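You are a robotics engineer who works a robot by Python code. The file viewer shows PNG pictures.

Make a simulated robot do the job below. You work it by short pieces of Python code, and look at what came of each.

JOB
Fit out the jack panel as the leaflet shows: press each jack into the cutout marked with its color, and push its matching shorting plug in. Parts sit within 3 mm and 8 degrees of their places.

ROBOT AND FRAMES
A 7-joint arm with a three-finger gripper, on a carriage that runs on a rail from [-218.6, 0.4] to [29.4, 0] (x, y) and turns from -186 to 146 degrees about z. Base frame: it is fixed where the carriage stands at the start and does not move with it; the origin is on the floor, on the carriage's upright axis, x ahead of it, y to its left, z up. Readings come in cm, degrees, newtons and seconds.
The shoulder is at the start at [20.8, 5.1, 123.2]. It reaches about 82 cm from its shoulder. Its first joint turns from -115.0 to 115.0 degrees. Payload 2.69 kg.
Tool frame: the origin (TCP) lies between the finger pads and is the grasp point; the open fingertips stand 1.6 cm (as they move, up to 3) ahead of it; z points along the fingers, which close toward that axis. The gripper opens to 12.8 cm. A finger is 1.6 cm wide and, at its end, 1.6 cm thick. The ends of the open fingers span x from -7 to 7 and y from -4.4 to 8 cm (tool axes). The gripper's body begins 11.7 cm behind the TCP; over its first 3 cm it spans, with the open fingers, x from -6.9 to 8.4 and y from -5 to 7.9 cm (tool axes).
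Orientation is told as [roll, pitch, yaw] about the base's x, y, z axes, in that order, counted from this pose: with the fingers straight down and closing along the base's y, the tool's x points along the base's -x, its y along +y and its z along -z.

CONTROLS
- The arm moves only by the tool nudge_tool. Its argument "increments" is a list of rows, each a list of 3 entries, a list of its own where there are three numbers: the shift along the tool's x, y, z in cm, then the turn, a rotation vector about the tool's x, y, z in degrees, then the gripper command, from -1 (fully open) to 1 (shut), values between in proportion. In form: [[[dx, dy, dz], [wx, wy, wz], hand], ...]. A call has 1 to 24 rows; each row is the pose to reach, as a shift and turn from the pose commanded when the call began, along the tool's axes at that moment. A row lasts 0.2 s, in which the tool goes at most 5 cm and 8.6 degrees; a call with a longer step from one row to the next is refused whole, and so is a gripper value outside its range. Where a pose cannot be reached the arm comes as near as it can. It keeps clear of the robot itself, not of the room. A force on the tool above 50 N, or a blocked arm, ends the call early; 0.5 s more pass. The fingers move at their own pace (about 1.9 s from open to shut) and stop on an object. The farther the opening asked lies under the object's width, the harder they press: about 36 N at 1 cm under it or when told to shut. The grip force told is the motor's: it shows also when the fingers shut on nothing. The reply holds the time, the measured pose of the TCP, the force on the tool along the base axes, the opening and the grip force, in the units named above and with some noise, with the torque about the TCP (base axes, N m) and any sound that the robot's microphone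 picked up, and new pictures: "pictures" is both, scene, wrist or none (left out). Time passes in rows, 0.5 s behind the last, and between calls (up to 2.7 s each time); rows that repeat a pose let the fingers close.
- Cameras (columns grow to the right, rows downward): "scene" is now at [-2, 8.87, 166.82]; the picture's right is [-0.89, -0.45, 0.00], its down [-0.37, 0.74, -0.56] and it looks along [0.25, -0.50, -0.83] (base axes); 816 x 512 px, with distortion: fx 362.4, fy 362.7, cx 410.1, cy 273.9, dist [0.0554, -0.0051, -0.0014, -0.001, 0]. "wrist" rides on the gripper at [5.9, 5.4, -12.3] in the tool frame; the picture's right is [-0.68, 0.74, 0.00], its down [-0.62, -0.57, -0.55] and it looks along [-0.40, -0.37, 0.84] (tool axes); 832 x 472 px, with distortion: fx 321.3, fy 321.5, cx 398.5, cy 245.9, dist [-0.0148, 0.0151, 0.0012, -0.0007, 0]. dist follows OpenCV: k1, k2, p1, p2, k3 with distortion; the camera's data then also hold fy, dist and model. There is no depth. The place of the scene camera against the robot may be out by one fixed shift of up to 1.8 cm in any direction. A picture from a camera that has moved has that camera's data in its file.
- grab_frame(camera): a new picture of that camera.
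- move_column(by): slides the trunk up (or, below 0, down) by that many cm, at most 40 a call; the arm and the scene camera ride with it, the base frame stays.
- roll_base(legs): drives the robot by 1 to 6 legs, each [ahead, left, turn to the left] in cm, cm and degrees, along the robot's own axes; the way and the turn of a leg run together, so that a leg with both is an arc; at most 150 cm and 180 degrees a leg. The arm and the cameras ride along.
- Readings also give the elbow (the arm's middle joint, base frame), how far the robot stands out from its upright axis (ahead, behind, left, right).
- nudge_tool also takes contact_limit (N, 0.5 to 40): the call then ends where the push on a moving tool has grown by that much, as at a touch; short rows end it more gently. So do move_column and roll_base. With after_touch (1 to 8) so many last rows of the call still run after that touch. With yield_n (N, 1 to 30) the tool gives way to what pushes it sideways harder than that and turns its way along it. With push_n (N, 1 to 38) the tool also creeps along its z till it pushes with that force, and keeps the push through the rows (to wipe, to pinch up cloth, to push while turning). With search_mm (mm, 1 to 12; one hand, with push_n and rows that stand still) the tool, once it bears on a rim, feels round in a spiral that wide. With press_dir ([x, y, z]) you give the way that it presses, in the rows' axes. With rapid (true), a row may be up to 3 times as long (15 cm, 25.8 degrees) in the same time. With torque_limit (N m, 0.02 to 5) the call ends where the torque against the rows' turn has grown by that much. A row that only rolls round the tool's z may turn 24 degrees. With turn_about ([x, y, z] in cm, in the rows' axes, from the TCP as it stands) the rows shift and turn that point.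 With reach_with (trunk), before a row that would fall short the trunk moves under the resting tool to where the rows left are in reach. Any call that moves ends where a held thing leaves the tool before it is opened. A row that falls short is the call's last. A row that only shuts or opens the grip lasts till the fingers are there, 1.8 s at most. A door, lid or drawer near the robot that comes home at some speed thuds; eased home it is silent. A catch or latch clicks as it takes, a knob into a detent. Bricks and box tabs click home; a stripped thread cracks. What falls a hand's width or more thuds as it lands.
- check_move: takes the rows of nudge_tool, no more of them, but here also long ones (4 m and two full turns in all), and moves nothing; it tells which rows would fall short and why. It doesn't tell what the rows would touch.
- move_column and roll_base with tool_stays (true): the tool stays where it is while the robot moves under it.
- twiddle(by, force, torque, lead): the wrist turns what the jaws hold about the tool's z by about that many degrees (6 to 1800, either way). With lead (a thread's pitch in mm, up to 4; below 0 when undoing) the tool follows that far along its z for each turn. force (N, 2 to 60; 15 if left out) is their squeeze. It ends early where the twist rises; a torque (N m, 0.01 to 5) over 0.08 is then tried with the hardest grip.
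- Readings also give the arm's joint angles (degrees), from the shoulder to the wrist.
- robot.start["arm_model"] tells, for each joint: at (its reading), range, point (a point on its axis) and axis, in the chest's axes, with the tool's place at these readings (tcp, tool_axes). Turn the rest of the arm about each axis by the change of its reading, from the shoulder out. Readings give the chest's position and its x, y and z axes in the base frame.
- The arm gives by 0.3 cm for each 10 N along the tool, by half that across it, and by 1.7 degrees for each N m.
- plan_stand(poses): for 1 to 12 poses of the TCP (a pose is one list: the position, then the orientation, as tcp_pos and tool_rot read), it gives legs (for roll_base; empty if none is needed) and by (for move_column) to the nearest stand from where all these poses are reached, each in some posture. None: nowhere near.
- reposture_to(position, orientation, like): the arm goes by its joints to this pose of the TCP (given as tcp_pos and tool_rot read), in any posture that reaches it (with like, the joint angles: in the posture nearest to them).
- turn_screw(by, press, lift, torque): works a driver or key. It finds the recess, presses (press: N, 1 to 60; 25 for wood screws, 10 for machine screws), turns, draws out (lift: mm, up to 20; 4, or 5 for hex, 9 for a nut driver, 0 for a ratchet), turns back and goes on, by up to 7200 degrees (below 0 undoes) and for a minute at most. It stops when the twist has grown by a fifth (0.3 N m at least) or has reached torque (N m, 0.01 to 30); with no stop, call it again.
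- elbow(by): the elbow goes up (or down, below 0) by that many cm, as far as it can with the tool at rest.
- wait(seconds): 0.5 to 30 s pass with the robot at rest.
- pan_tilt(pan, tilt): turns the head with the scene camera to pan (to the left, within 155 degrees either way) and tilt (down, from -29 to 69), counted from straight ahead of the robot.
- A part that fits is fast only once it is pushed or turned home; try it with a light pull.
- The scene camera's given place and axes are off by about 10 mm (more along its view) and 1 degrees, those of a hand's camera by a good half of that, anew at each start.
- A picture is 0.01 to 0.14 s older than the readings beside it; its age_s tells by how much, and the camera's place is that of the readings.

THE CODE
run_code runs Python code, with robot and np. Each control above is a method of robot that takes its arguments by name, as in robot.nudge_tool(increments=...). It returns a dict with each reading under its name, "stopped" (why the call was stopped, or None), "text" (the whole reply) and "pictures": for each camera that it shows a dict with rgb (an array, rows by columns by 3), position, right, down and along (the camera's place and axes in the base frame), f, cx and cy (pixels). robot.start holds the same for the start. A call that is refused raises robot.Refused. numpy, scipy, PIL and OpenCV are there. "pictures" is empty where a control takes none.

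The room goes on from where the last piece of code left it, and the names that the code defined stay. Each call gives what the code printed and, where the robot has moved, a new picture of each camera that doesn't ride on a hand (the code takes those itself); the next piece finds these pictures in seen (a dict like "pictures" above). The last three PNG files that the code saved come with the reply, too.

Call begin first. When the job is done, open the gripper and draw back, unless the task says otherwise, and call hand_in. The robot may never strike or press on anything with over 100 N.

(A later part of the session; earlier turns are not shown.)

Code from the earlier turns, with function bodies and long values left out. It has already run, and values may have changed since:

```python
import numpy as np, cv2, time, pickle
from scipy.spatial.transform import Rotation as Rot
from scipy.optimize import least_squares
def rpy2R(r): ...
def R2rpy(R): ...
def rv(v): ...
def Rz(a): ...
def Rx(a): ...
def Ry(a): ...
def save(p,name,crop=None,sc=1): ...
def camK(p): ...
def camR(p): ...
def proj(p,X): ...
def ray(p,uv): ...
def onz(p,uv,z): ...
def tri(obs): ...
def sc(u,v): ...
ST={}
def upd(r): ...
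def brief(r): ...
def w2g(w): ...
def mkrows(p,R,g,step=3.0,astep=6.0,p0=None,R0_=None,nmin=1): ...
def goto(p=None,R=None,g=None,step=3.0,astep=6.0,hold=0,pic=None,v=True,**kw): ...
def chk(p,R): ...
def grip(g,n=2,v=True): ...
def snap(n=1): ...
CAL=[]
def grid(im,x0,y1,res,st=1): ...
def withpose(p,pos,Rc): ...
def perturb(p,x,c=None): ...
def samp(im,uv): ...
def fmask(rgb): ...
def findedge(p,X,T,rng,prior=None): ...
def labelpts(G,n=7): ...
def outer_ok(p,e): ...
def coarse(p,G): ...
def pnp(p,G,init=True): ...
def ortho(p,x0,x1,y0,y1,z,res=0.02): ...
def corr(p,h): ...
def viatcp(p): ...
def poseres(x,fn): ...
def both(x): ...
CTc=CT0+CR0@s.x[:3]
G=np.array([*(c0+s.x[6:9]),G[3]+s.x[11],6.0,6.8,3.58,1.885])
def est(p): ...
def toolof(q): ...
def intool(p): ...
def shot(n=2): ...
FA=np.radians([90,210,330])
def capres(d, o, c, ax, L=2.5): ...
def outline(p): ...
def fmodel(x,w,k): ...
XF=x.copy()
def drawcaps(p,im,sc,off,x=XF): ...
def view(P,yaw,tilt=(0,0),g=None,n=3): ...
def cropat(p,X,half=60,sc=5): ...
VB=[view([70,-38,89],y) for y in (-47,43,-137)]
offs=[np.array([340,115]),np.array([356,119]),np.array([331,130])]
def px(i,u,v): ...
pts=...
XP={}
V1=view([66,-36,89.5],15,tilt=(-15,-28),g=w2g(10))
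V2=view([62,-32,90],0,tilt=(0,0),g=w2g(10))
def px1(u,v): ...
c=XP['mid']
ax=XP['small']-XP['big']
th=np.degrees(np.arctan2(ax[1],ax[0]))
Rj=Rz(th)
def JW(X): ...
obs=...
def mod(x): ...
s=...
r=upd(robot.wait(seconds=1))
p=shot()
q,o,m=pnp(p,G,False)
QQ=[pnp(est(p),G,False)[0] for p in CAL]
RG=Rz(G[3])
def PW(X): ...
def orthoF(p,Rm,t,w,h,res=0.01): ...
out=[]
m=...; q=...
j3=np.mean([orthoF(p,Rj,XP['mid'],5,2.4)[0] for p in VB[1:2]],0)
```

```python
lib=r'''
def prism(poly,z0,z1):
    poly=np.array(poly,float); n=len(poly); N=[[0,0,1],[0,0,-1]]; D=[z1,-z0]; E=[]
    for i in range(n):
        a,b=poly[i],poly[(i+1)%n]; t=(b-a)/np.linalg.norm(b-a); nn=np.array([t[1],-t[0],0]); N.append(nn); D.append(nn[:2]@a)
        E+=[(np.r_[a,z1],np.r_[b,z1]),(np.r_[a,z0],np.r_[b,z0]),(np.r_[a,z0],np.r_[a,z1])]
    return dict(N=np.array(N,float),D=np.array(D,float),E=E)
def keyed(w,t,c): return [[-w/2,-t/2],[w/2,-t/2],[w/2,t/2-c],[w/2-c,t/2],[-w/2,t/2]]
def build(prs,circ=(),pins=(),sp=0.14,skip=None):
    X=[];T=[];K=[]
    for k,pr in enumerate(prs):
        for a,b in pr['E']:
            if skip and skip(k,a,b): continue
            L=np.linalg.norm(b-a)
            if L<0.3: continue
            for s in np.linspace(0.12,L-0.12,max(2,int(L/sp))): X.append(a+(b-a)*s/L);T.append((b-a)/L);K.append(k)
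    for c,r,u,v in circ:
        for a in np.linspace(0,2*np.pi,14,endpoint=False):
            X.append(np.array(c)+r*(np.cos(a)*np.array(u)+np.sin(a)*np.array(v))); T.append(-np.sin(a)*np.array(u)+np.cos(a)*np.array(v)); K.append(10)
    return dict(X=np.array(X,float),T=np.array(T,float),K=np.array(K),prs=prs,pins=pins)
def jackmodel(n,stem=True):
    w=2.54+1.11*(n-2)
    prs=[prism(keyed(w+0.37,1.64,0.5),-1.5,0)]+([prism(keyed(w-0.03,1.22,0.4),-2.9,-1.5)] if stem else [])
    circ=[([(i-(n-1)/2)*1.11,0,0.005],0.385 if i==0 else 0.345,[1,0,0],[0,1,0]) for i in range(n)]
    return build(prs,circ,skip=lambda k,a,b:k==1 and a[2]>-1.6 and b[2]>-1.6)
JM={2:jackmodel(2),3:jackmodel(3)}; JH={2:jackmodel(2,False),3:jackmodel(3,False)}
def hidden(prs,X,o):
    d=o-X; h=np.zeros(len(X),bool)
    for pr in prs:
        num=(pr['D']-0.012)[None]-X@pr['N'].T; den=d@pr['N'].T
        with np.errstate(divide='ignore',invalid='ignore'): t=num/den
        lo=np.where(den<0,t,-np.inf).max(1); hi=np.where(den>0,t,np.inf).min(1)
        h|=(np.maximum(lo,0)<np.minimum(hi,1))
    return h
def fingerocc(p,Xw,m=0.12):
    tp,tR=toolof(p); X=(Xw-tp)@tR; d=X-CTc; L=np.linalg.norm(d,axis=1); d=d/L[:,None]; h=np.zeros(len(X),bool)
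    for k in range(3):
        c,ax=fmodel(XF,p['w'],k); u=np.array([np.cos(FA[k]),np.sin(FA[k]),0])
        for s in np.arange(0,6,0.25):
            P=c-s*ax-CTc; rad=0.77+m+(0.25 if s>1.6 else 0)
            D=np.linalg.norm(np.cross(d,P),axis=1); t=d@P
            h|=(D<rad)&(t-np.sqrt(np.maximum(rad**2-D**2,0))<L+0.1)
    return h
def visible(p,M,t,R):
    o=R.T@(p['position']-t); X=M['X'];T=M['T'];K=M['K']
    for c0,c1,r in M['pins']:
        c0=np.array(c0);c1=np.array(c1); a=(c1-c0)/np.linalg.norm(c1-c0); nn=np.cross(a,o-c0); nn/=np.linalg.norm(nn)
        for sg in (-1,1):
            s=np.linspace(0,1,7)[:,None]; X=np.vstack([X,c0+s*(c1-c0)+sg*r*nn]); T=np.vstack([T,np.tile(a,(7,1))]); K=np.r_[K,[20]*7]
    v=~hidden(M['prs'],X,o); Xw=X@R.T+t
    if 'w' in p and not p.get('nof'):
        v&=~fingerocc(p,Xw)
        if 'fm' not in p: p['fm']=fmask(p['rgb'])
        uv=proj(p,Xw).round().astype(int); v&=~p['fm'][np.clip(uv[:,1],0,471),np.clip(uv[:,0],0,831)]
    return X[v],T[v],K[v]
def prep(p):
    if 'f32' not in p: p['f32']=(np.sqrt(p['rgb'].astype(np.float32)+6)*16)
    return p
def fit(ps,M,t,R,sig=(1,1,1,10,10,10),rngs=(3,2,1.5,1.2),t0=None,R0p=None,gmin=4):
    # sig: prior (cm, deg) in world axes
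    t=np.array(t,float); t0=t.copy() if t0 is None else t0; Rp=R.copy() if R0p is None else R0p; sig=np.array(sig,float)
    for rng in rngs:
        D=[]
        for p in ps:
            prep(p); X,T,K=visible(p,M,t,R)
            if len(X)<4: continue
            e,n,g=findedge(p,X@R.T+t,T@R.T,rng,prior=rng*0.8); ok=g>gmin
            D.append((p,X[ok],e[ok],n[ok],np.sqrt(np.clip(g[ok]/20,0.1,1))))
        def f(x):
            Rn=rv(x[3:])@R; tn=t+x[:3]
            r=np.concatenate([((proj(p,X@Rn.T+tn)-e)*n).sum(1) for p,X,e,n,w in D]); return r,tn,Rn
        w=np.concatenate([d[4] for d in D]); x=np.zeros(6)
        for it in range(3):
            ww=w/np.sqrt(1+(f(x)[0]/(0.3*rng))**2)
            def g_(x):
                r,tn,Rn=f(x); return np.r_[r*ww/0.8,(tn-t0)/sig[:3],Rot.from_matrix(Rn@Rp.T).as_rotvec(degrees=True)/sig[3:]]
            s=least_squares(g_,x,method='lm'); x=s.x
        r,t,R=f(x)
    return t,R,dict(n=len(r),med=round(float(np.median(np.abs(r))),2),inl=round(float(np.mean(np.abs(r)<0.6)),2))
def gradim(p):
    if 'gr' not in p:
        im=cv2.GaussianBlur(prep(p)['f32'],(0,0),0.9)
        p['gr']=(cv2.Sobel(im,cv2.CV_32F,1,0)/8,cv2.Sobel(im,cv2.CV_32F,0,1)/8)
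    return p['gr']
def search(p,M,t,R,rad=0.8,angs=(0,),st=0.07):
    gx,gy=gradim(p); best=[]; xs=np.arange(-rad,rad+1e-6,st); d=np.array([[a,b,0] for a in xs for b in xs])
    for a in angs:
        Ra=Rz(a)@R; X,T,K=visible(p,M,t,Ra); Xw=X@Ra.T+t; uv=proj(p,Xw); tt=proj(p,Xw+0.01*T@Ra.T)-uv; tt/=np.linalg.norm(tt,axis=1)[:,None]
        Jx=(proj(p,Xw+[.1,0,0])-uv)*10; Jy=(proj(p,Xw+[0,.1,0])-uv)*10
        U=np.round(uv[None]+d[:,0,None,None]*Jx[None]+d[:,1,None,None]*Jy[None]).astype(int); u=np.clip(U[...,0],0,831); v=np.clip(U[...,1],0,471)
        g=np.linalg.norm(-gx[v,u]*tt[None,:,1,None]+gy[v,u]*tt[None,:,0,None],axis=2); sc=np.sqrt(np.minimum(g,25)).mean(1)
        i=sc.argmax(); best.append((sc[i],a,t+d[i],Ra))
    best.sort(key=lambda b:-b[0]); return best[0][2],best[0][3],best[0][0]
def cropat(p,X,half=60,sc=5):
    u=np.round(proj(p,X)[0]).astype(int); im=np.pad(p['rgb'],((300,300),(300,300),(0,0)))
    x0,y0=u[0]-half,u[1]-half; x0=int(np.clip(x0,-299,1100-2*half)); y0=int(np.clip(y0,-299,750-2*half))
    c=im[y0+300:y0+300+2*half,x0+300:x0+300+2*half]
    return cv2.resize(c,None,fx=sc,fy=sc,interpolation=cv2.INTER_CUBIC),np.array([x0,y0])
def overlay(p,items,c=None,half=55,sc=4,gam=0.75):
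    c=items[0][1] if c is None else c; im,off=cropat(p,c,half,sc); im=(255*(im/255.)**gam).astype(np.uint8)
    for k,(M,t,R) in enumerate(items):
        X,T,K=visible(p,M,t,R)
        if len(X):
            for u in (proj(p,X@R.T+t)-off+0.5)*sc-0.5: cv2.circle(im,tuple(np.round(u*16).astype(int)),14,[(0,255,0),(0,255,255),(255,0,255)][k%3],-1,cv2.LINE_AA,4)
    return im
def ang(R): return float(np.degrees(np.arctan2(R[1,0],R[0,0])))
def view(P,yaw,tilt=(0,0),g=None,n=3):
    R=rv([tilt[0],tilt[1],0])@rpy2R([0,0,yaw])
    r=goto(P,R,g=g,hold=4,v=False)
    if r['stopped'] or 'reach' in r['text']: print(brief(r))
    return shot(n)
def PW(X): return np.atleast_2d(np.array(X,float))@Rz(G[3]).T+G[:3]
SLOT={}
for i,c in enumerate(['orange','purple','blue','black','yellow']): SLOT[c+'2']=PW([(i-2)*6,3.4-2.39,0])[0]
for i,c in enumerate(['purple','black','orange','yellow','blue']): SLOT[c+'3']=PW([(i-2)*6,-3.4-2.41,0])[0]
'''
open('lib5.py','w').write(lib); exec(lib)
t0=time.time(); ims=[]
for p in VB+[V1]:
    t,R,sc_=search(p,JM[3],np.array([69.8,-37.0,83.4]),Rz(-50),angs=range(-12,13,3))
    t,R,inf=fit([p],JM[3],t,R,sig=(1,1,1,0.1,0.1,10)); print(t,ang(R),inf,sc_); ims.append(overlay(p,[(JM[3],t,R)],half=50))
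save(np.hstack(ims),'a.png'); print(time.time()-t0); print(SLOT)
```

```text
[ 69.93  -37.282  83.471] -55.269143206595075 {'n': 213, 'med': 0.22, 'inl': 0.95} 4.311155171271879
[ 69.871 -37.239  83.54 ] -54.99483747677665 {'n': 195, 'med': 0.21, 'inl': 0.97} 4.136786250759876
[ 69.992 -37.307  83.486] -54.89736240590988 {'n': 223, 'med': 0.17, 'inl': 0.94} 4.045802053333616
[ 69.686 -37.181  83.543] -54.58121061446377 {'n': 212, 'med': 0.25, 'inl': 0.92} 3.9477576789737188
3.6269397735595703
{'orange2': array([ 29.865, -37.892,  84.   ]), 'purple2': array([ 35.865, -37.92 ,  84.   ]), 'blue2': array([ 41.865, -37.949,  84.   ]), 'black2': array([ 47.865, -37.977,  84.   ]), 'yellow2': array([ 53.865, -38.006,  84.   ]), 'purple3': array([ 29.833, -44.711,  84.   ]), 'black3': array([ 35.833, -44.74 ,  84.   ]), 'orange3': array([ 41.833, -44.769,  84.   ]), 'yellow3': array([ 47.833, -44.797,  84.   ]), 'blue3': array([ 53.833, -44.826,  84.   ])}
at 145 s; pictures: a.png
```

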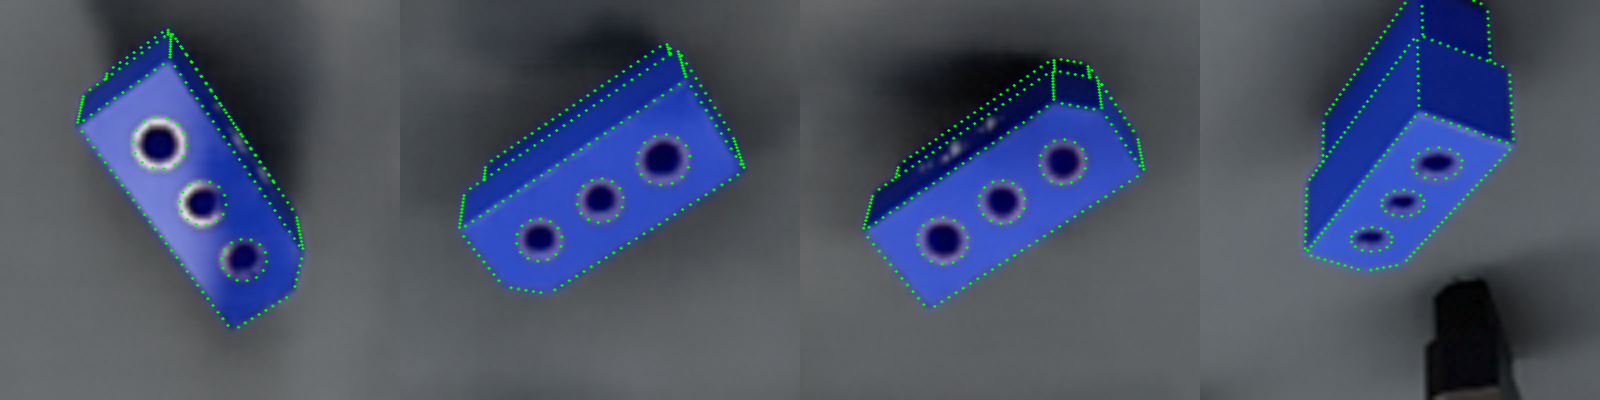

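```python
lib=r'''
def setp(q): ST['p'],ST['R']=toolof(q); return q
def sshot(n=2): return setp(shot(n))
def close(w0,w1,n=8):
    rows=[[[0,0,0],[0,0,0],w2g(w)] for w in np.linspace(w0,w1,n+1)[1:]]; ST['g']=w2g(w1)
    return upd(robot.nudge_tool(increments=rows+[rows[-1]]))
def wrapyaw(a,lo=-265): return (a-lo)%360+lo
def gpose(t,R,off,k=0,z=None):
    # tool pose with finger k (0:90deg,1:210,2:330) on the part's +y side; off = part centre along that finger
    a=ang(R)+[0,120,-120][k]; P=np.array(t)-off*Rz(ang(R))[:,1]
    if z is not None: P[2]=z
    return P,rpy2R([0,0,a])
def inhand(p,t,R):
    tp,tR=toolof(p); return tR.T@(t-tp),tR.T@R
def inworld(p,h):
    tp,tR=toolof(p); return tp+tR@h[0],tR@h[1]
def fingers_xy(P,R,w): return np.array([P+R@np.array([np.cos(a),np.sin(a),0])*(w/2+0.8) for a in FA])
'''
open('lib6.py','w').write(lib); exec(lib)
t=np.array([69.93,-37.28,83.4]); R=Rz(-55.1)
P,Rt=gpose(t,R,0.54,0,z=92); goto(P,Rt,g=w2g(5.4),v=False)
P[2]=87.3; goto(P,Rt,hold=2); p=sshot()
t,R,inf=fit([p],JM[3],t,R,sig=(1,1,0.02,0.1,0.1,10)); print(t,ang(R),inf); i1=overlay(p,[(JM[3],t,R)],half=70)
P,Rt=gpose(t,R,0.54,0,z=t[2]+1.57); goto(P,Rt,step=0.6,hold=2,contact_limit=5); p=sshot()
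t,R,inf=fit([p],JM[3],t,R,sig=(1,1,0.02,0.1,0.1,10)); print(t,ang(R),inf,inhand(p,t,R)[0]); i2=overlay(p,[(JM[3],t,R)],half=70)
save(np.hstack([i1,i2]),'a.png')
```

```text
t=148.4 p=[69.48, -37.53, 87.45] rot=[0.4, 0.0, -55.1] F=[0.21, -0.49, -0.35] T=[-0.01, -0.01, 0.0] w=5.36 gf=0.0 stop=None
[ 69.84  -37.332  83.403] -55.14092745835687 {'n': 206, 'med': 0.18, 'inl': 0.89}
t=150.0 p=[69.63, -37.64, 84.96] rot=[-0.1, 0.2, -55.1] F=[-0.18, 0.27, -0.48] T=[0.01, -0.01, 0.01] w=5.36 gf=0.0 stop=None
[ 69.966 -37.322  83.413] -55.176103170321106 {'n': 197, 'med': 0.2, 'inl': 0.91} [0.063 0.531 1.548]
at 150 s; pictures: scene, a.png
```

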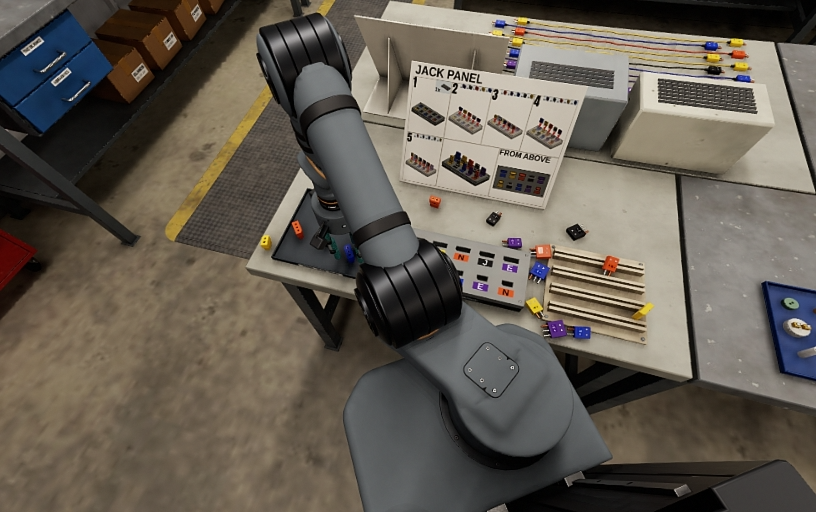

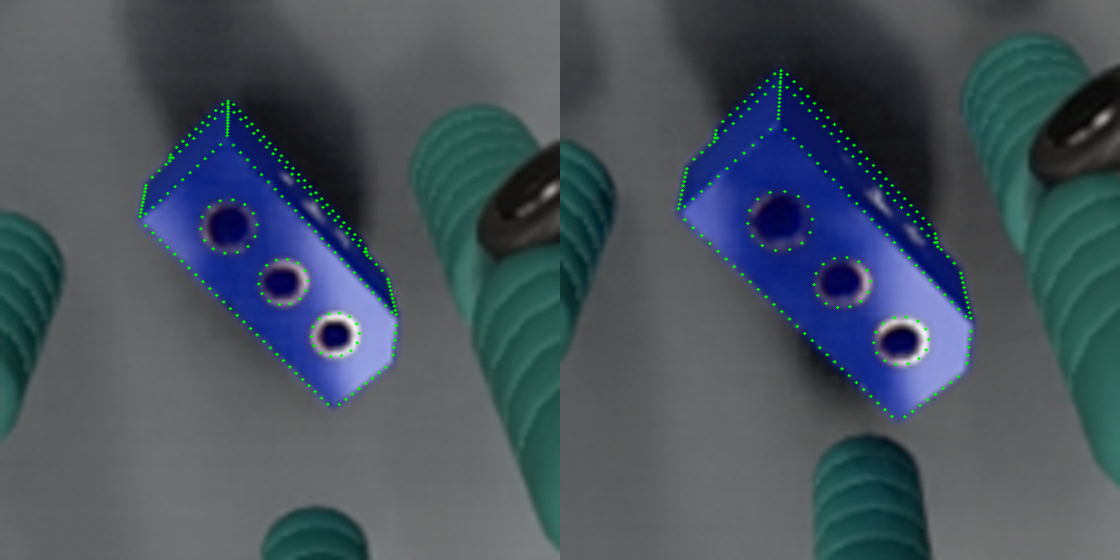

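```python
h=inhand(p,t,R)
r=close(5.0,1.6,7); print(brief(r)); p=sshot(3)
t,R,inf=fit([p],JM[3],*inworld(p,h),sig=(1,1,0.05,2,2,10)); h=inhand(p,t,R); print(h[0],R2rpy(h[1]),inf); i1=overlay(p,[(JM[3],t,R)],half=60,sc=5)
goto(ST['p']+[0,0,7],step=1.2,hold=1); p=sshot(3)
t,R,inf=fit([p],JM[3],*inworld(p,h),sig=(1,1,0.05,2,2,10)); h=inhand(p,t,R); print(h[0],R2rpy(h[1]),inf); i2=overlay(p,[(JM[3],t,R)],half=60,sc=5)
save(np.hstack([i1,i2]),'a.png')
```

```text
t=153.4 p=[69.59, -37.68, 84.99] rot=[-0.1, -0.2, -55.1] F=[0.02, 0.05, 0.03] T=[0.01, 0.03, -0.02] w=2.71 gf=34.1 stop=None
[0.074 0.54  1.553] [-0.096  0.429  0.649] {'n': 108, 'med': 0.2, 'inl': 0.85}
t=155.2 p=[69.52, -37.64, 92.01] rot=[-0.2, -0.2, -55.1] F=[0.5, 0.3, 0.0] T=[0.0, -0.02, -0.04] w=2.71 gf=33.9 stop=None
[0.069 0.54  1.568] [0.284 0.114 0.252] {'n': 98, 'med': 0.21, 'inl': 0.79}
at 155 s; pictures: scene, a.png
```

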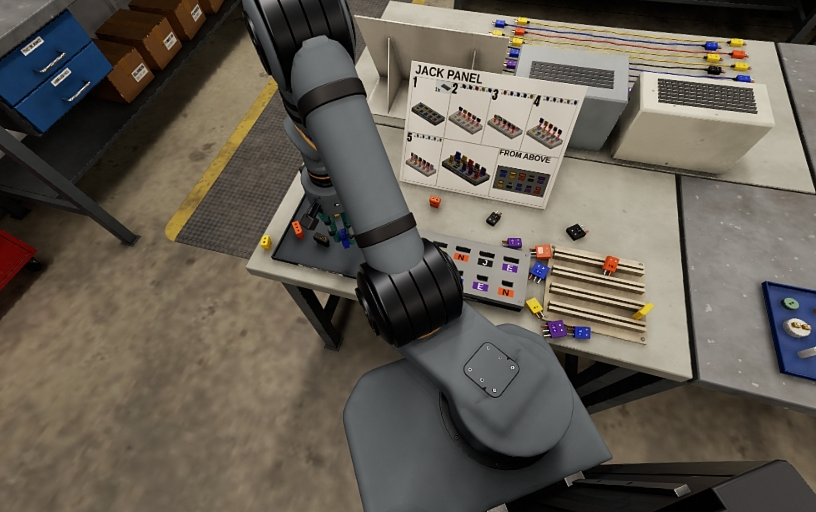

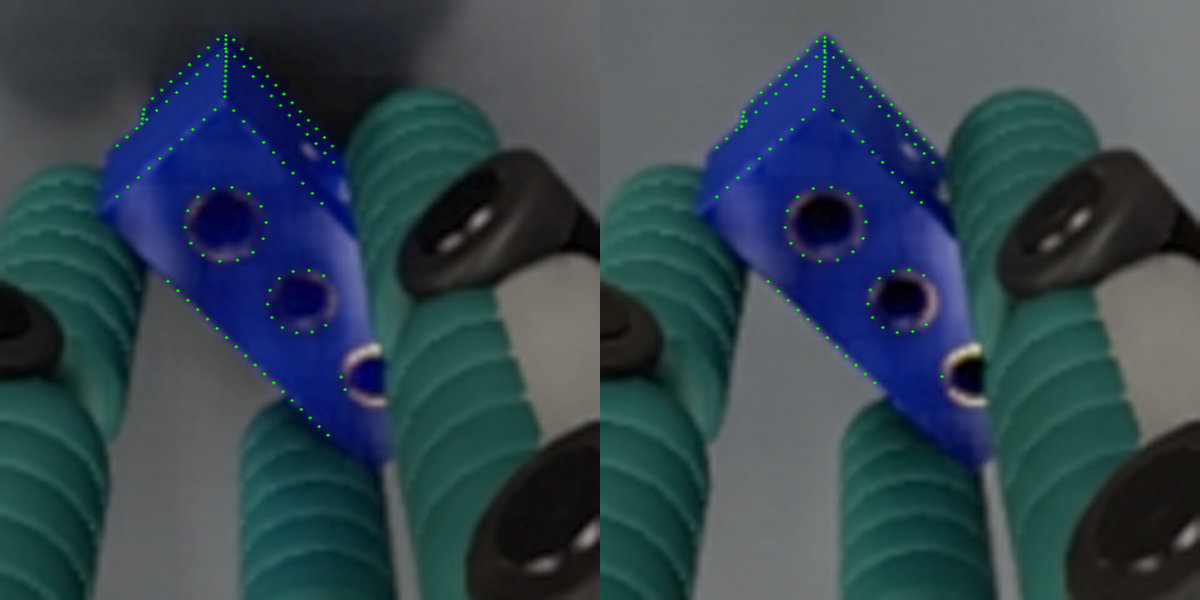

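```python
lib=r'''
OCC=globals().get('OCC',{})   # name -> (model,t,R) of parts on the panel
def locate(p,held=None,v=False):
    X,T,L=labelpts(G,9); q=p; c=toolof(p)[0]; x=np.zeros(6)
    vis=~fingerocc(p,X,0.2)
    items=list(OCC.values())+([(held[0],*inworld(p,held[1]))] if held else [])
    for M,t,R in items:
        prs=[dict(N=a['N'],D=a['D']+0.15) for a in M['prs']]
        vis&=~hidden(prs,(X-t)@R,R.T@(p['position']-t))
    X,T=X[vis],T[vis]; p0=dict(p); p0.pop('f32',None); q=p0
    for rng in (4,2,1.5):
        e,n,g=findedge(q,X,T,rng); ok=(g>20)&outer_ok(p,e); Xo,eo,no=X[ok],e[ok],n[ok]
        fr=lambda x:((proj(perturb(p0,x,c),Xo)-eo)*no).sum(1)
        for it in range(3):
            w=1/np.sqrt(1+(fr(x)/(0.2*rng))**2)
            x=least_squares(lambda x:np.r_[fr(x)*w/0.4,x[:3]/0.06,x[3:]/0.08],x,method='lm').x
        q=perturb(p0,x,c)
    r=fr(x); q['loc']=dict(n=int((np.abs(r)<0.5).sum()),med=round(float(np.median(np.abs(r))),2),d=x.round(2).tolist())
    if v: print(q['loc'])
    return q
def toolfor(h,t,R):
    Rt=R@h[1].T; return np.array(t)-Rt@h[0],Rt
def flat(h,k=0):
    e=R2rpy(h[1]); return h[0],rpy2R([0,0,e[2]])
def align(M,h,t,R,tol=0.025,n=4,v=True):
    for i in range(n):
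        p=setp(locate(shot(2),(M,h))); tw,Rw=inworld(p,h); e=tw-t; ea=Rot.from_matrix(Rw@R.T).as_rotvec(degrees=True)
        if v: print('  err',e,ea,p['loc'])
        if np.abs(e[:2]).max()<tol and abs(e[2])<0.15 and np.abs(ea).max()<0.4 or i==n-1: break
        goto(*toolfor(h,t,R),step=0.5,hold=2,v=False)
    return p
def rel(d,n=1,hold=0,rot=(0,0,0),**kw):
    dt=ST['R'].T@np.array(d,float); wt=ST['R'].T@np.array(rot,float)
    rows=[[(dt*i/n).tolist(),(wt*i/n).tolist(),ST['g']] for i in range(1,n+1)]
    return upd(robot.nudge_tool(increments=rows+[rows[-1]]*hold,**kw))
def brief(r):
    s=f"t={r['t']} p={r['tcp_pos']} rot={r['tool_rot']} F={r.get('mean force',r['ft_force'])} T={r['ft_torque']} w={r['grip_width']} gf={r['grip_force']}"
    known=('t:','tcp_pos','tool_rot','ft_force','mean force','ft_torque','grip_width','grip_force','joint angles','elbow:','joints allow','trunk travel','robot x','stands out','chest ','head pan')
    ex=[l.replace('; the commanded pose now lies on the row\'s line, as far along as the tool got','') for l in r['text'].split('\n') if not l.startswith(known)]
    return s+(' | '+' | '.join(ex) if ex else '')
'''
open('lib7.py','w').write(lib); exec(lib)
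h=(np.array([0.07,0.54,1.56]),rpy2R([0,0,0.3]))
name='blue3'; tt=SLOT[name]+[0,0,2.9+0.4]; RG=Rz(G[3])
P,Rt=toolfor(h,tt,RG); goto(P+[0,0,3],Rt,v=False); goto(P,Rt,step=1,hold=2)
p=align(JM[3],h,tt,RG)
t,R,inf=fit([p],JM[3],*inworld(p,h),sig=(1,1,0.03,1,1,10)); h2=inhand(p,t,R); print(h2[0],R2rpy(h2[1]),inf)
save(overlay(p,[(JM[3],t,R)],half=90,sc=5),'a.png')
```

```text
t=158.9 p=[53.7, -45.37, 88.65] rot=[-0.2, 0.1, 0.0] F=[0.21, -0.29, -0.21] T=[-0.02, -0.02, 0.02] w=2.71 gf=33.3
  err [-0.216 -0.001 -0.139] [-0.212  0.099 -0.07 ] {'n': 69, 'med': 0.17, 'd': [0.01, -0.04, 0.04, -0.0, -0.0, 0.02]}
  err [ 0.001 -0.041  0.082] [ 0.299 -0.299 -0.047] {'n': 71, 'med': 0.15, 'd': [-0.03, 0.02, -0.08, -0.02, -0.0, -0.02]}
  err [ 0.025 -0.039 -0.063] [-0.207  0.077 -0.024] {'n': 71, 'med': 0.17, 'd': [-0.02, -0.02, -0.03, -0.02, -0.0, 0.0]}
  err [-0.095  0.033  0.039] [ 0.279  0.244 -0.048] {'n': 71, 'med': 0.18, 'd': [0.0, 0.04, -0.07, -0.02, -0.01, -0.01]}
[0.067 0.541 1.559] [-0.558  0.43   0.455] {'n': 98, 'med': 0.18, 'inl': 0.96}
at 161 s; pictures: scene, a.png
```

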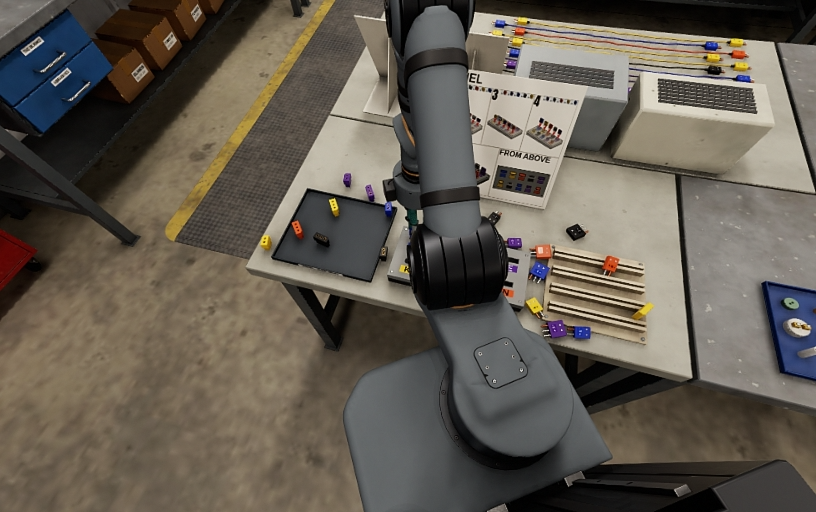

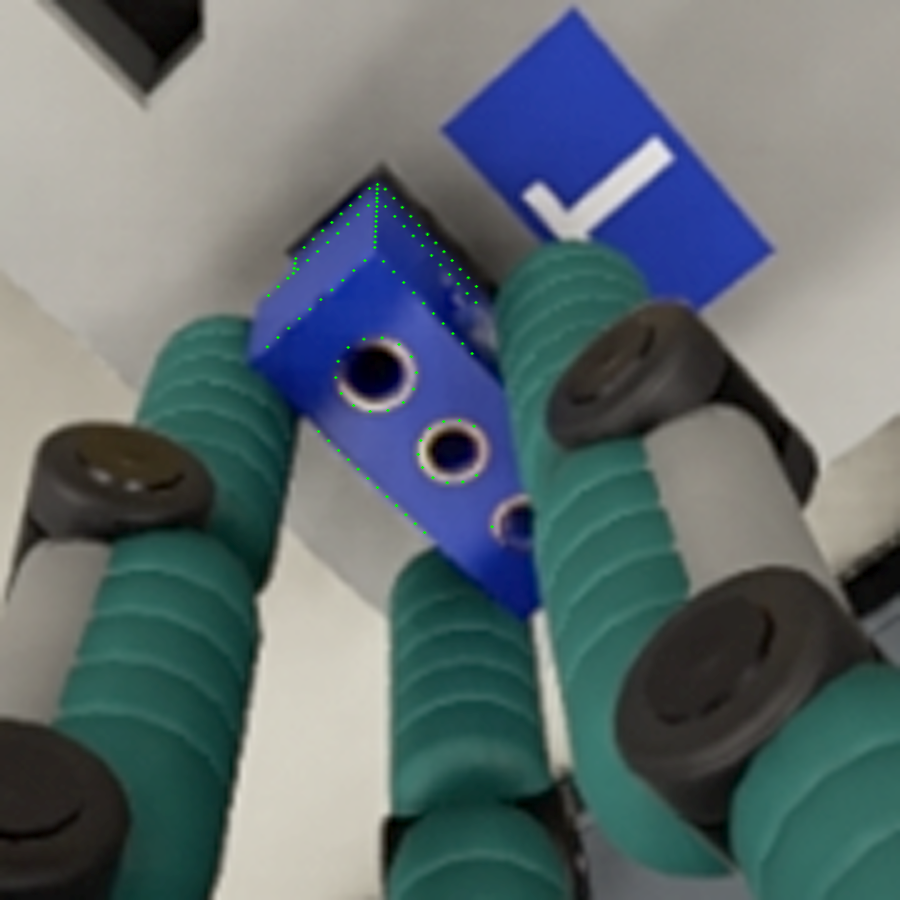

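```python
def meas():
    p=locate(shot(1),(JM[3],h)); tw,Rw=inworld(p,h); return np.r_[tw-tt,Rot.from_matrix(Rw@RG.T).as_rotvec(degrees=True)]
print('start',meas())
for d in ([0,0,0],[0,0,0.02],[0,0,0.02],[0,0,0.1],[0,0,0.1],[0,0,0.5],[0,0,0.5],[0,0,-0.5],[0,0,-0.5],[0,0,-0.1],[0,0,-0.1],[0.03,0,0],[0.03,0,0],[0.03,0,0],[-0.03,0,0],[-0.03,0,0]):
    r=rel(d,1,1); print(d,meas(),r['joint angles'])
```

```text
start [-0.093  0.036  0.042  0.229  0.262 -0.053]
[0, 0, 0] [-0.086  0.043  0.031  0.283  0.248 -0.043] [-2.1, 13.3, 47.1, 124.3, -3.2, 10.4, -68.6]
[0, 0, 0.02] [ 0.015 -0.028  0.027  0.366  0.242 -0.06 ] [-2.1, 13.2, 47.2, 123.9, -3.3, 10.8, -68.5]
[0, 0, 0.02] [ 0.033  0.06  -0.     0.3    0.256 -0.02 ] [-2.2, 13.2, 47.1, 124.2, -3.2, 10.4, -68.4]
[0, 0, 0.1] [-0.042  0.041  0.154  0.368  0.198 -0.073] [-2.1, 13.2, 46.8, 124.3, -3.2, 10.7, -68.6]
[0, 0, 0.1] [ 0.008  0.033  0.236  0.355  0.168 -0.056] [-2.1, 13.2, 46.6, 124.3, -3.3, 10.9, -68.6]
[0, 0, 0.5] [-0.004  0.073  0.681  0.29   0.21  -0.039] [-2.1, 13.1, 45.8, 124.5, -3.4, 11.6, -68.8]
[0, 0, 0.5] [-0.111  0.018  1.196  0.316  0.192 -0.04 ] [-1.9, 13.0, 44.8, 124.8, -3.5, 12.5, -69.2]
[0, 0, -0.5] [-0.091 -0.022  0.753  0.273  0.181 -0.038] [-1.9, 13.0, 45.7, 124.5, -3.4, 11.8, -69.0]
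[0, 0, -0.5] [-0.088  0.062  0.181  0.346  0.194 -0.041] [-2.0, 13.1, 46.7, 124.4, -3.2, 10.6, -68.6]
[0, 0, -0.1] [-0.072  0.05   0.184  0.346  0.192 -0.046] [-2.0, 13.1, 46.7, 124.4, -3.2, 10.7, -68.6]
[0, 0, -0.1] [-0.067  0.049  0.076  0.326  0.202 -0.037] [-2.0, 13.1, 47.0, 124.3, -3.2, 10.5, -68.5]
[0.03, 0, 0] [-0.062  0.036  0.063  0.329  0.203 -0.038] [-2.0, 13.1, 47.0, 124.3, -3.2, 10.5, -68.5]
[0.03, 0, 0] [ 0.037 -0.03   0.061  0.346  0.246 -0.061] [-2.1, 13.0, 47.1, 123.9, -3.3, 10.9, -68.4]
[0.03, 0, 0] [ 0.046  0.05   0.044  0.348  0.197 -0.074] [-2.1, 13.1, 47.0, 124.2, -3.2, 10.5, -68.4]
[-0.03, 0, 0] [ 0.044  0.006  0.037  0.358  0.204 -0.059] [-2.1, 13.0, 47.1, 124.1, -3.2, 10.6, -68.4]
[-0.03, 0, 0] [-0.067  0.057  0.022  0.356  0.193 -0.029] [-2.0, 13.1, 47.1, 124.3, -3.1, 10.4, -68.6]
at 170 s; pictures: scene
```

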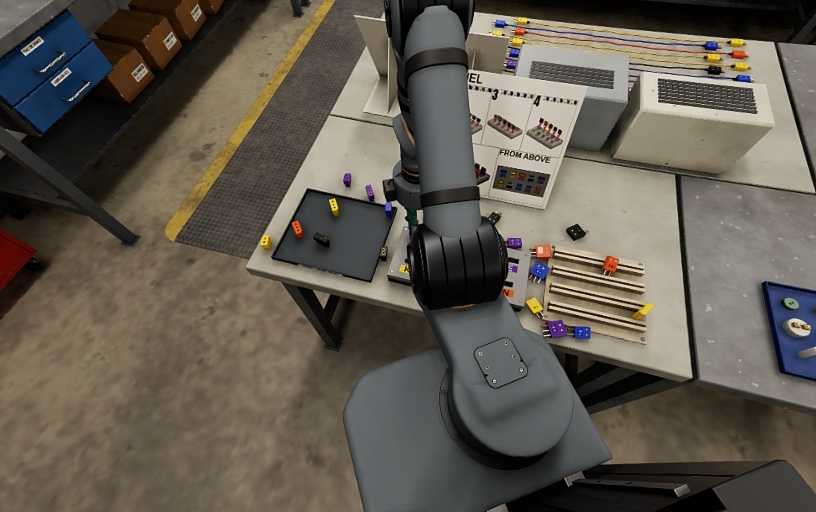

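```python
def state(M,h,t,R):
    p=setp(locate(shot(1),(M,h))); tw,Rw=inworld(p,h); return p,np.r_[tw-t,Rot.from_matrix(Rw@R.T).as_rotvec(degrees=True)]
seat=SLOT[name]+[0,0,1.5]
rel([0.04,-0.03,-0.2],1,1); p,e=state(JM[3],h,seat,RG); print(e)
r=rel([0,0,-0.7],7,2,contact_limit=6); print(brief(r)); p,e=state(JM[3],h,seat,RG); print(e)
if not r['stopped']:
    r=rel([0,0,-1.1],11,2,contact_limit=6); print(brief(r)); p,e=state(JM[3],h,seat,RG); print(e)
save(overlay(p,[(JM[3],*inworld(p,h))],half=90,sc=5),'a.png')
```

```text
[ 0.027  0.088  1.595  0.359  0.256 -0.063]
t=172.9 p=[54.04, -45.27, 88.11] rot=[0.3, 0.3, 0.0] F=[0.1, 0.98, 5.46] T=[0.08, 0.0, -0.03] w=2.71 gf=33.3
[ 0.033  0.005  1.057  0.345  0.289 -0.07 ]
t=175.2 p=[54.07, -45.4, 87.59] rot=[0.3, 0.2, 0.1] F=[-0.7, -0.4, 0.4] T=[-0.01, 0.01, -0.01] w=2.71 gf=33.5 | stopped in row 9: the force on the tool changed by as much as was asked
[ 0.031  0.012  0.563  0.297  0.223 -0.044]
at 175 s; pictures: scene, a.png
```

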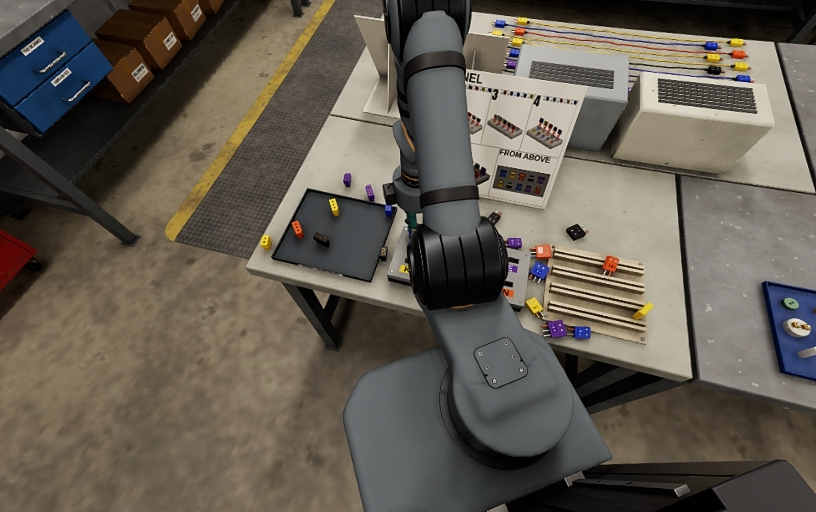

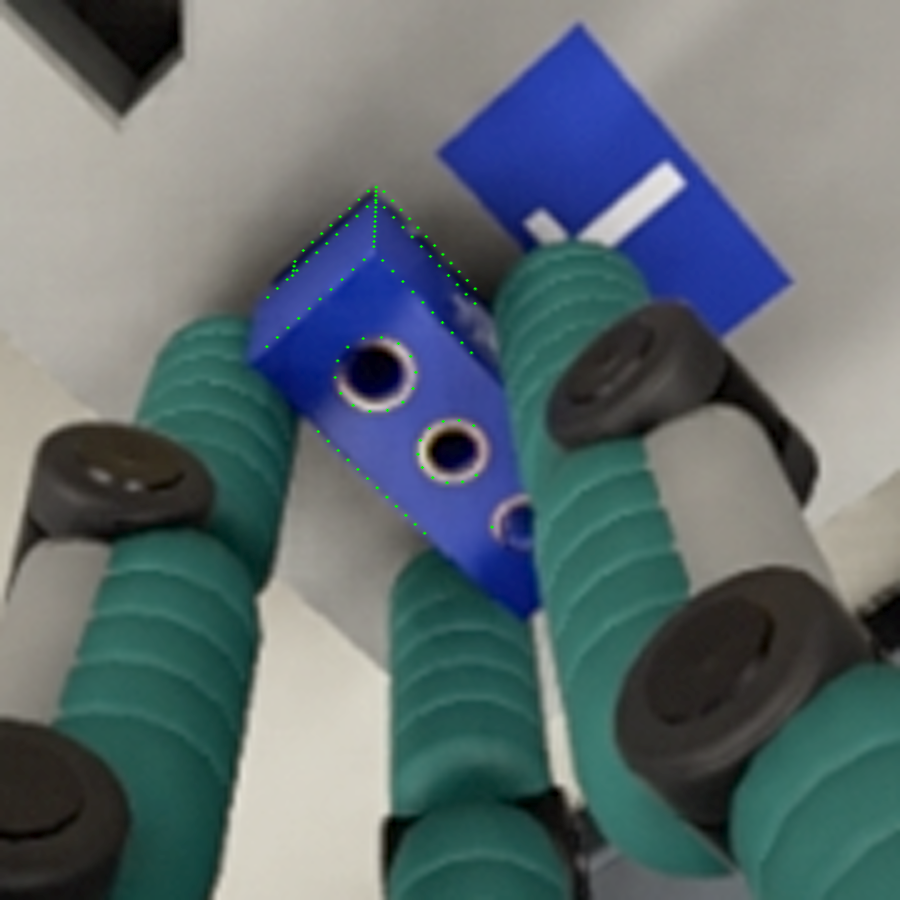

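```python
for i in range(8):
    r=rel([0,0,-0.2],2,2,contact_limit=30); p,e=state(JM[3],h,seat,RG); print(brief(r)); print('   ',e)
    if r['stopped'] or r['mean force'][2]>27: break
t,R,inf=fit([p],JH[3],*inworld(p,h),sig=(1,1,0.1,1,1,10)); h2=inhand(p,t,R); print(h2[0],R2rpy(h2[1]),inf,t-seat)
save(overlay(p,[(JH[3],t,R)],half=90,sc=4),'a.png')
```

```text
t=176.1 p=[54.07, -45.38, 87.59] rot=[0.2, 0.2, 0.1] F=[0.52, -2.15, 2.69] T=[-0.02, -0.01, -0.01] w=2.71 gf=33.4
    [ 0.03   0.017  0.558  0.23   0.187 -0.022]
t=177.1 p=[54.07, -45.39, 87.59] rot=[0.2, 0.2, 0.1] F=[-0.2, -0.27, 8.27] T=[0.05, 0.02, -0.01] w=2.71 gf=33.3
    [ 0.031  0.013  0.559  0.257  0.203 -0.011]
t=178.1 p=[54.09, -45.25, 87.63] rot=[0.2, 0.2, 0.1] F=[-0.16, -0.22, 15.02] T=[0.09, 0.01, 0.03] w=2.71 gf=33.4
    [ 0.03   0.014  0.5    0.241  0.191 -0.022]
t=179.1 p=[54.08, -45.25, 87.58] rot=[0.2, 0.2, 0.1] F=[0.22, -0.19, 17.84] T=[0.09, 0.0, 0.0] w=2.71 gf=33.2
    [ 0.03   0.016  0.46   0.181  0.198 -0.026]
t=180.1 p=[54.05, -45.32, 87.28] rot=[0.0, 0.1, 0.0] F=[0.24, -1.09, 14.66] T=[0.03, 0.0, -0.04] w=2.71 gf=33.6 | heard: snap
    [ 0.018  0.023  0.197  0.029  0.095 -0.022]
t=181.1 p=[53.86, -45.32, 87.25] rot=[0.1, 0.2, 0.0] F=[0.27, -0.32, 17.34] T=[0.09, 0.08, -0.01] w=2.71 gf=33.4
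    [ 0.019  0.017  0.072  0.128  0.21  -0.046]
t=182.1 p=[53.86, -45.32, 87.25] rot=[0.1, 0.2, 0.0] F=[-0.32, -0.12, 24.3] T=[0.11, 0.07, 0.0] w=2.71 gf=33.0
    [ 0.019  0.016  0.071  0.126  0.21  -0.043]
t=183.1 p=[53.86, -45.32, 87.25] rot=[0.1, 0.2, 0.0] F=[1.84, 0.6, 26.91] T=[0.17, 0.1, -0.03] w=2.71 gf=33.2
    [ 0.019  0.016  0.07   0.124  0.198 -0.041]
[0.072 0.539 1.538] [-0.384  0.982  0.867] {'n': 88, 'med': 0.15, 'inl': 0.97} [0.017 0.015 0.092]
at 183 s; pictures: scene, a.png
```

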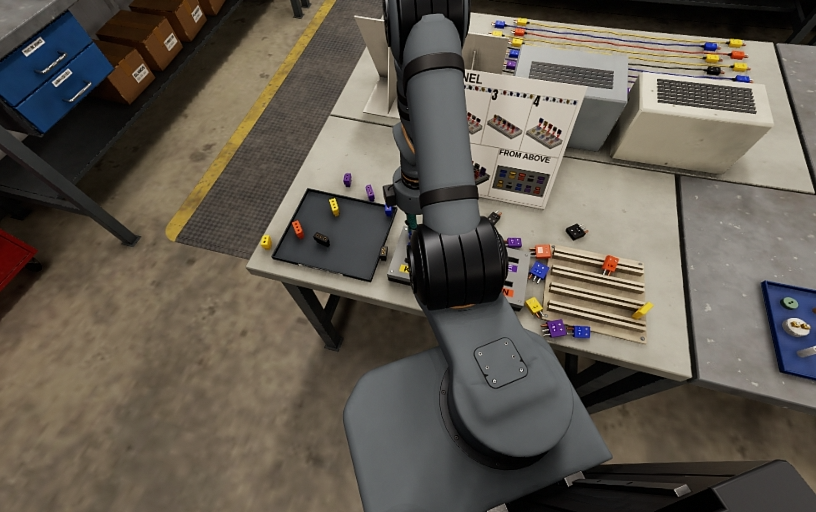

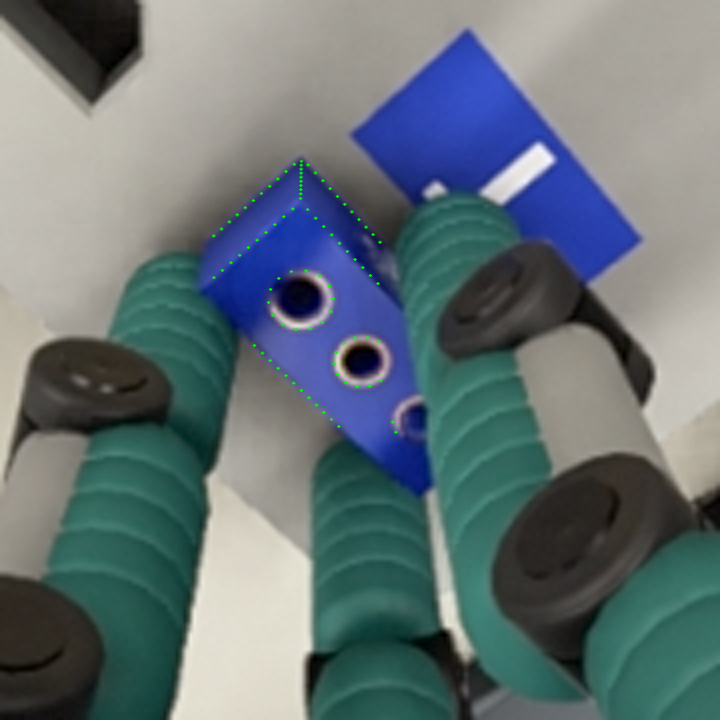

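```python
r=rel([0,0,0.8],3,2); print(brief(r))
r=rel([0,0,0.2],2,2); print(brief(r)); p,e=state(JM[3],h,seat,RG); print(e)
rel([0,0,-0.1],1,0)
grip(w2g(4.6),2,v=False); rel([0,0,3],3,1); p=locate(shot(2),v=True); setp(p)
t,R,inf=fit([p],JH[3],seat,RG,sig=(1,1,1,1,1,10)); print(t-seat,ang(R),inf); i1=overlay(p,[(JH[3],t,R)],half=60,sc=4)
OCC['j_blue3']=(JH[3],seat+[0,0,0.07],RG)
goto(ST['p']+[0,0,4],v=False)
p=view([80,-42,94],-47,g=w2g(12)); save(p,'b.png',sc=1.8); TV=p
save(i1,'a.png')
```

```text
t=184.2 p=[53.86, -45.32, 87.25] rot=[0.1, 0.2, 0.0] F=[-0.1, 0.38, 6.28] T=[0.01, 0.03, -0.03] w=2.71 gf=33.7
t=185.1 p=[53.86, -45.32, 87.25] rot=[0.1, 0.2, 0.0] F=[0.52, -1.26, 0.03] T=[-0.03, 0.03, -0.01] w=2.71 gf=33.5
[ 0.019  0.017  0.071  0.121  0.207 -0.039]
{'n': 69, 'med': 0.18, 'd': [-0.02, -0.09, -0.08, -0.04, -0.0, 0.01]}
[0.007 0.023 0.113] -0.35952279371276585 {'n': 167, 'med': 0.16, 'inl': 0.95}
at 191 s; pictures: scene, b.png, a.png
```

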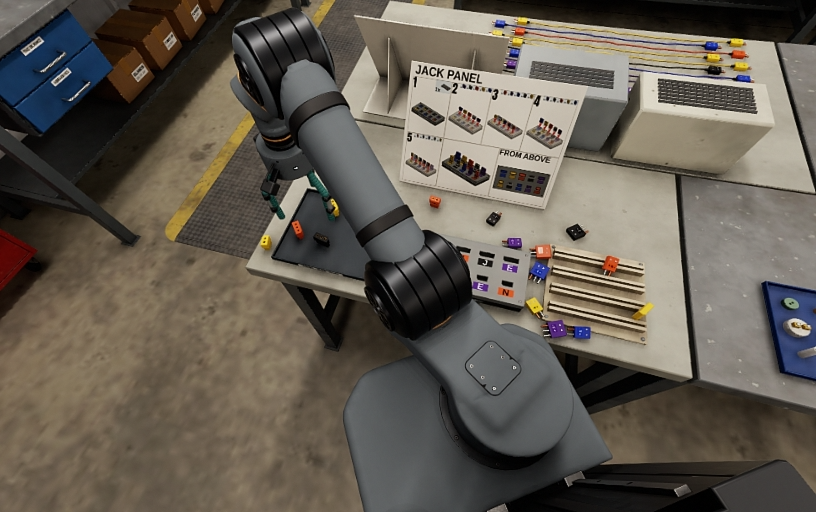

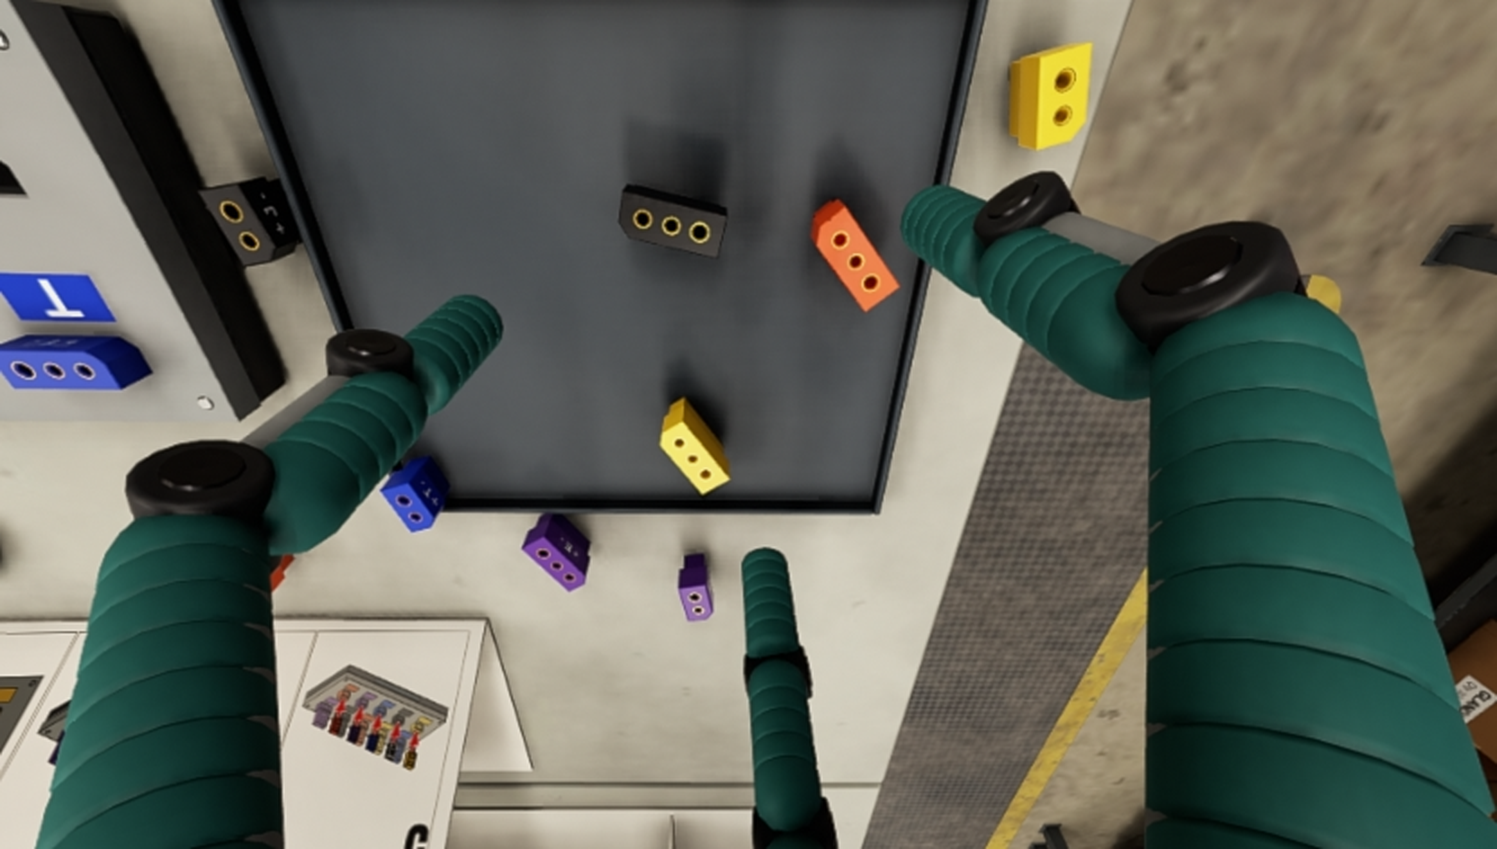

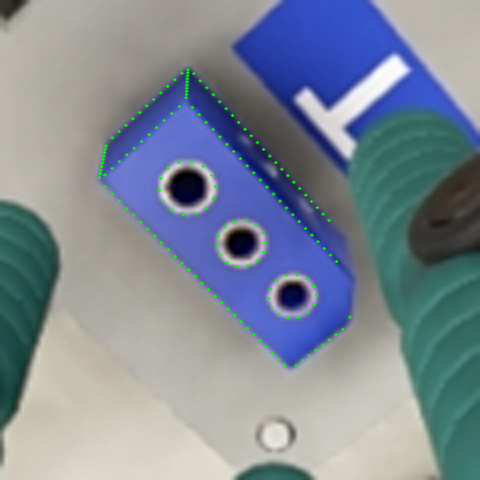

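```python
def initjack(p,n,a,b,z):
    A,B=onz(p,np.array([a,b],float),z); th=np.degrees(np.arctan2(*(B-A)[1::-1])); out=[]
    for f in (0,180):
        t,R,sc_=search(p,JM[n],(A+B)/2,Rz(th+f),rad=0.21,angs=range(-12,13,3))
        t,R,inf=fit([p],JM[n],t,R,sig=(1,1,0.02,0.1,0.1,10)); out.append((sc_,t,R,inf))
    return out
JP={}; ims=[]
for k,a,b,z in [('black3',(700,232),(642,218),83.4),('orange3',(870,283),(840,240),83.4),('yellow3',(705,474),(679,443),83.4),('purple3',(543,553),(570,577),82.9),('yellow2',(1064,80),(1062,116),82.9),('black2',(231,211),(249,241),82.9),('blue2',(403,500),(415,517),83.4),('purple2',(695,597),(698,610),82.9)]:
    o=initjack(TV,int(k[-1]),np.array(a)/1.8,np.array(b)/1.8,z)
    print(k,[(round(x[0],2),x[1].round(2),round(ang(x[2]),1),x[3]) for x in o]); JP[k]=o[0][1:3]
    ims.append(overlay(TV,[(JM[int(k[-1])],*JP[k])],half=40,sc=5))
save(np.vstack([np.hstack(ims[:4]),np.hstack(ims[4:])]),'a.png')
```

```text
black3 [(np.float64(4.29), array([ 78.26, -39.53,  83.4 ]), 167.9, {'n': 198, 'med': 0.29, 'inl': 0.85}), (np.float64(3.89), array([ 78.26, -39.52,  83.4 ]), -11.8, {'n': 186, 'med': 0.32, 'inl': 0.79})]
orange3 [(np.float64(4.38), array([ 85.53, -40.86,  83.41]), 130.3, {'n': 172, 'med': 0.25, 'inl': 0.91}), (np.float64(4.25), array([ 85.54, -40.87,  83.4 ]), -50.0, {'n': 147, 'med': 0.19, 'inl': 0.86})]
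yellow3 [(np.float64(4.62), array([ 78.88, -50.38,  83.41]), 123.6, {'n': 200, 'med': 0.28, 'inl': 0.89}), (np.float64(4.32), array([ 78.92, -50.41,  83.4 ]), -56.1, {'n': 142, 'med': 0.21, 'inl': 0.92})]
purple3 [(np.float64(4.54), array([ 71.11, -58.02,  82.9 ]), -57.5, {'n': 244, 'med': 0.15, 'inl': 0.89}), (np.float64(4.3), array([ 71.09, -58.  ,  82.9 ]), 122.1, {'n': 184, 'med': 0.16, 'inl': 0.81})]
yellow2 [(np.float64(4.22), array([ 92.24, -35.23,  82.9 ]), -75.4, {'n': 172, 'med': 0.35, 'inl': 0.86}), (np.float64(3.73), array([ 92.23, -35.2 ,  82.9 ]), 103.5, {'n': 153, 'med': 0.4, 'inl': 0.73})]
black2 [(np.float64(4.24), array([ 61.43, -39.76,  82.9 ]), -80.1, {'n': 175, 'med': 0.2, 'inl': 0.83}), (np.float64(4.22), array([ 61.43, -39.76,  82.9 ]), 99.8, {'n': 141, 'med': 0.26, 'inl': 0.76})]
blue2 [(np.float64(4.29), array([ 64.34, -53.52,  83.4 ]), -73.7, {'n': 160, 'med': 0.18, 'inl': 0.87}), (np.float64(4.11), array([ 64.34, -53.51,  83.4 ]), 106.0, {'n': 124, 'med': 0.14, 'inl': 0.85})]
purple2 [(np.float64(4.55), array([ 78.92, -61.18,  82.9 ]), -80.7, {'n': 185, 'med': 0.27, 'inl': 0.75}), (np.float64(4.23), array([ 78.85, -61.17,  82.9 ]), 99.5, {'n': 182, 'med': 0.38, 'inl': 0.64})]
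at 191 s; pictures: a.png
```

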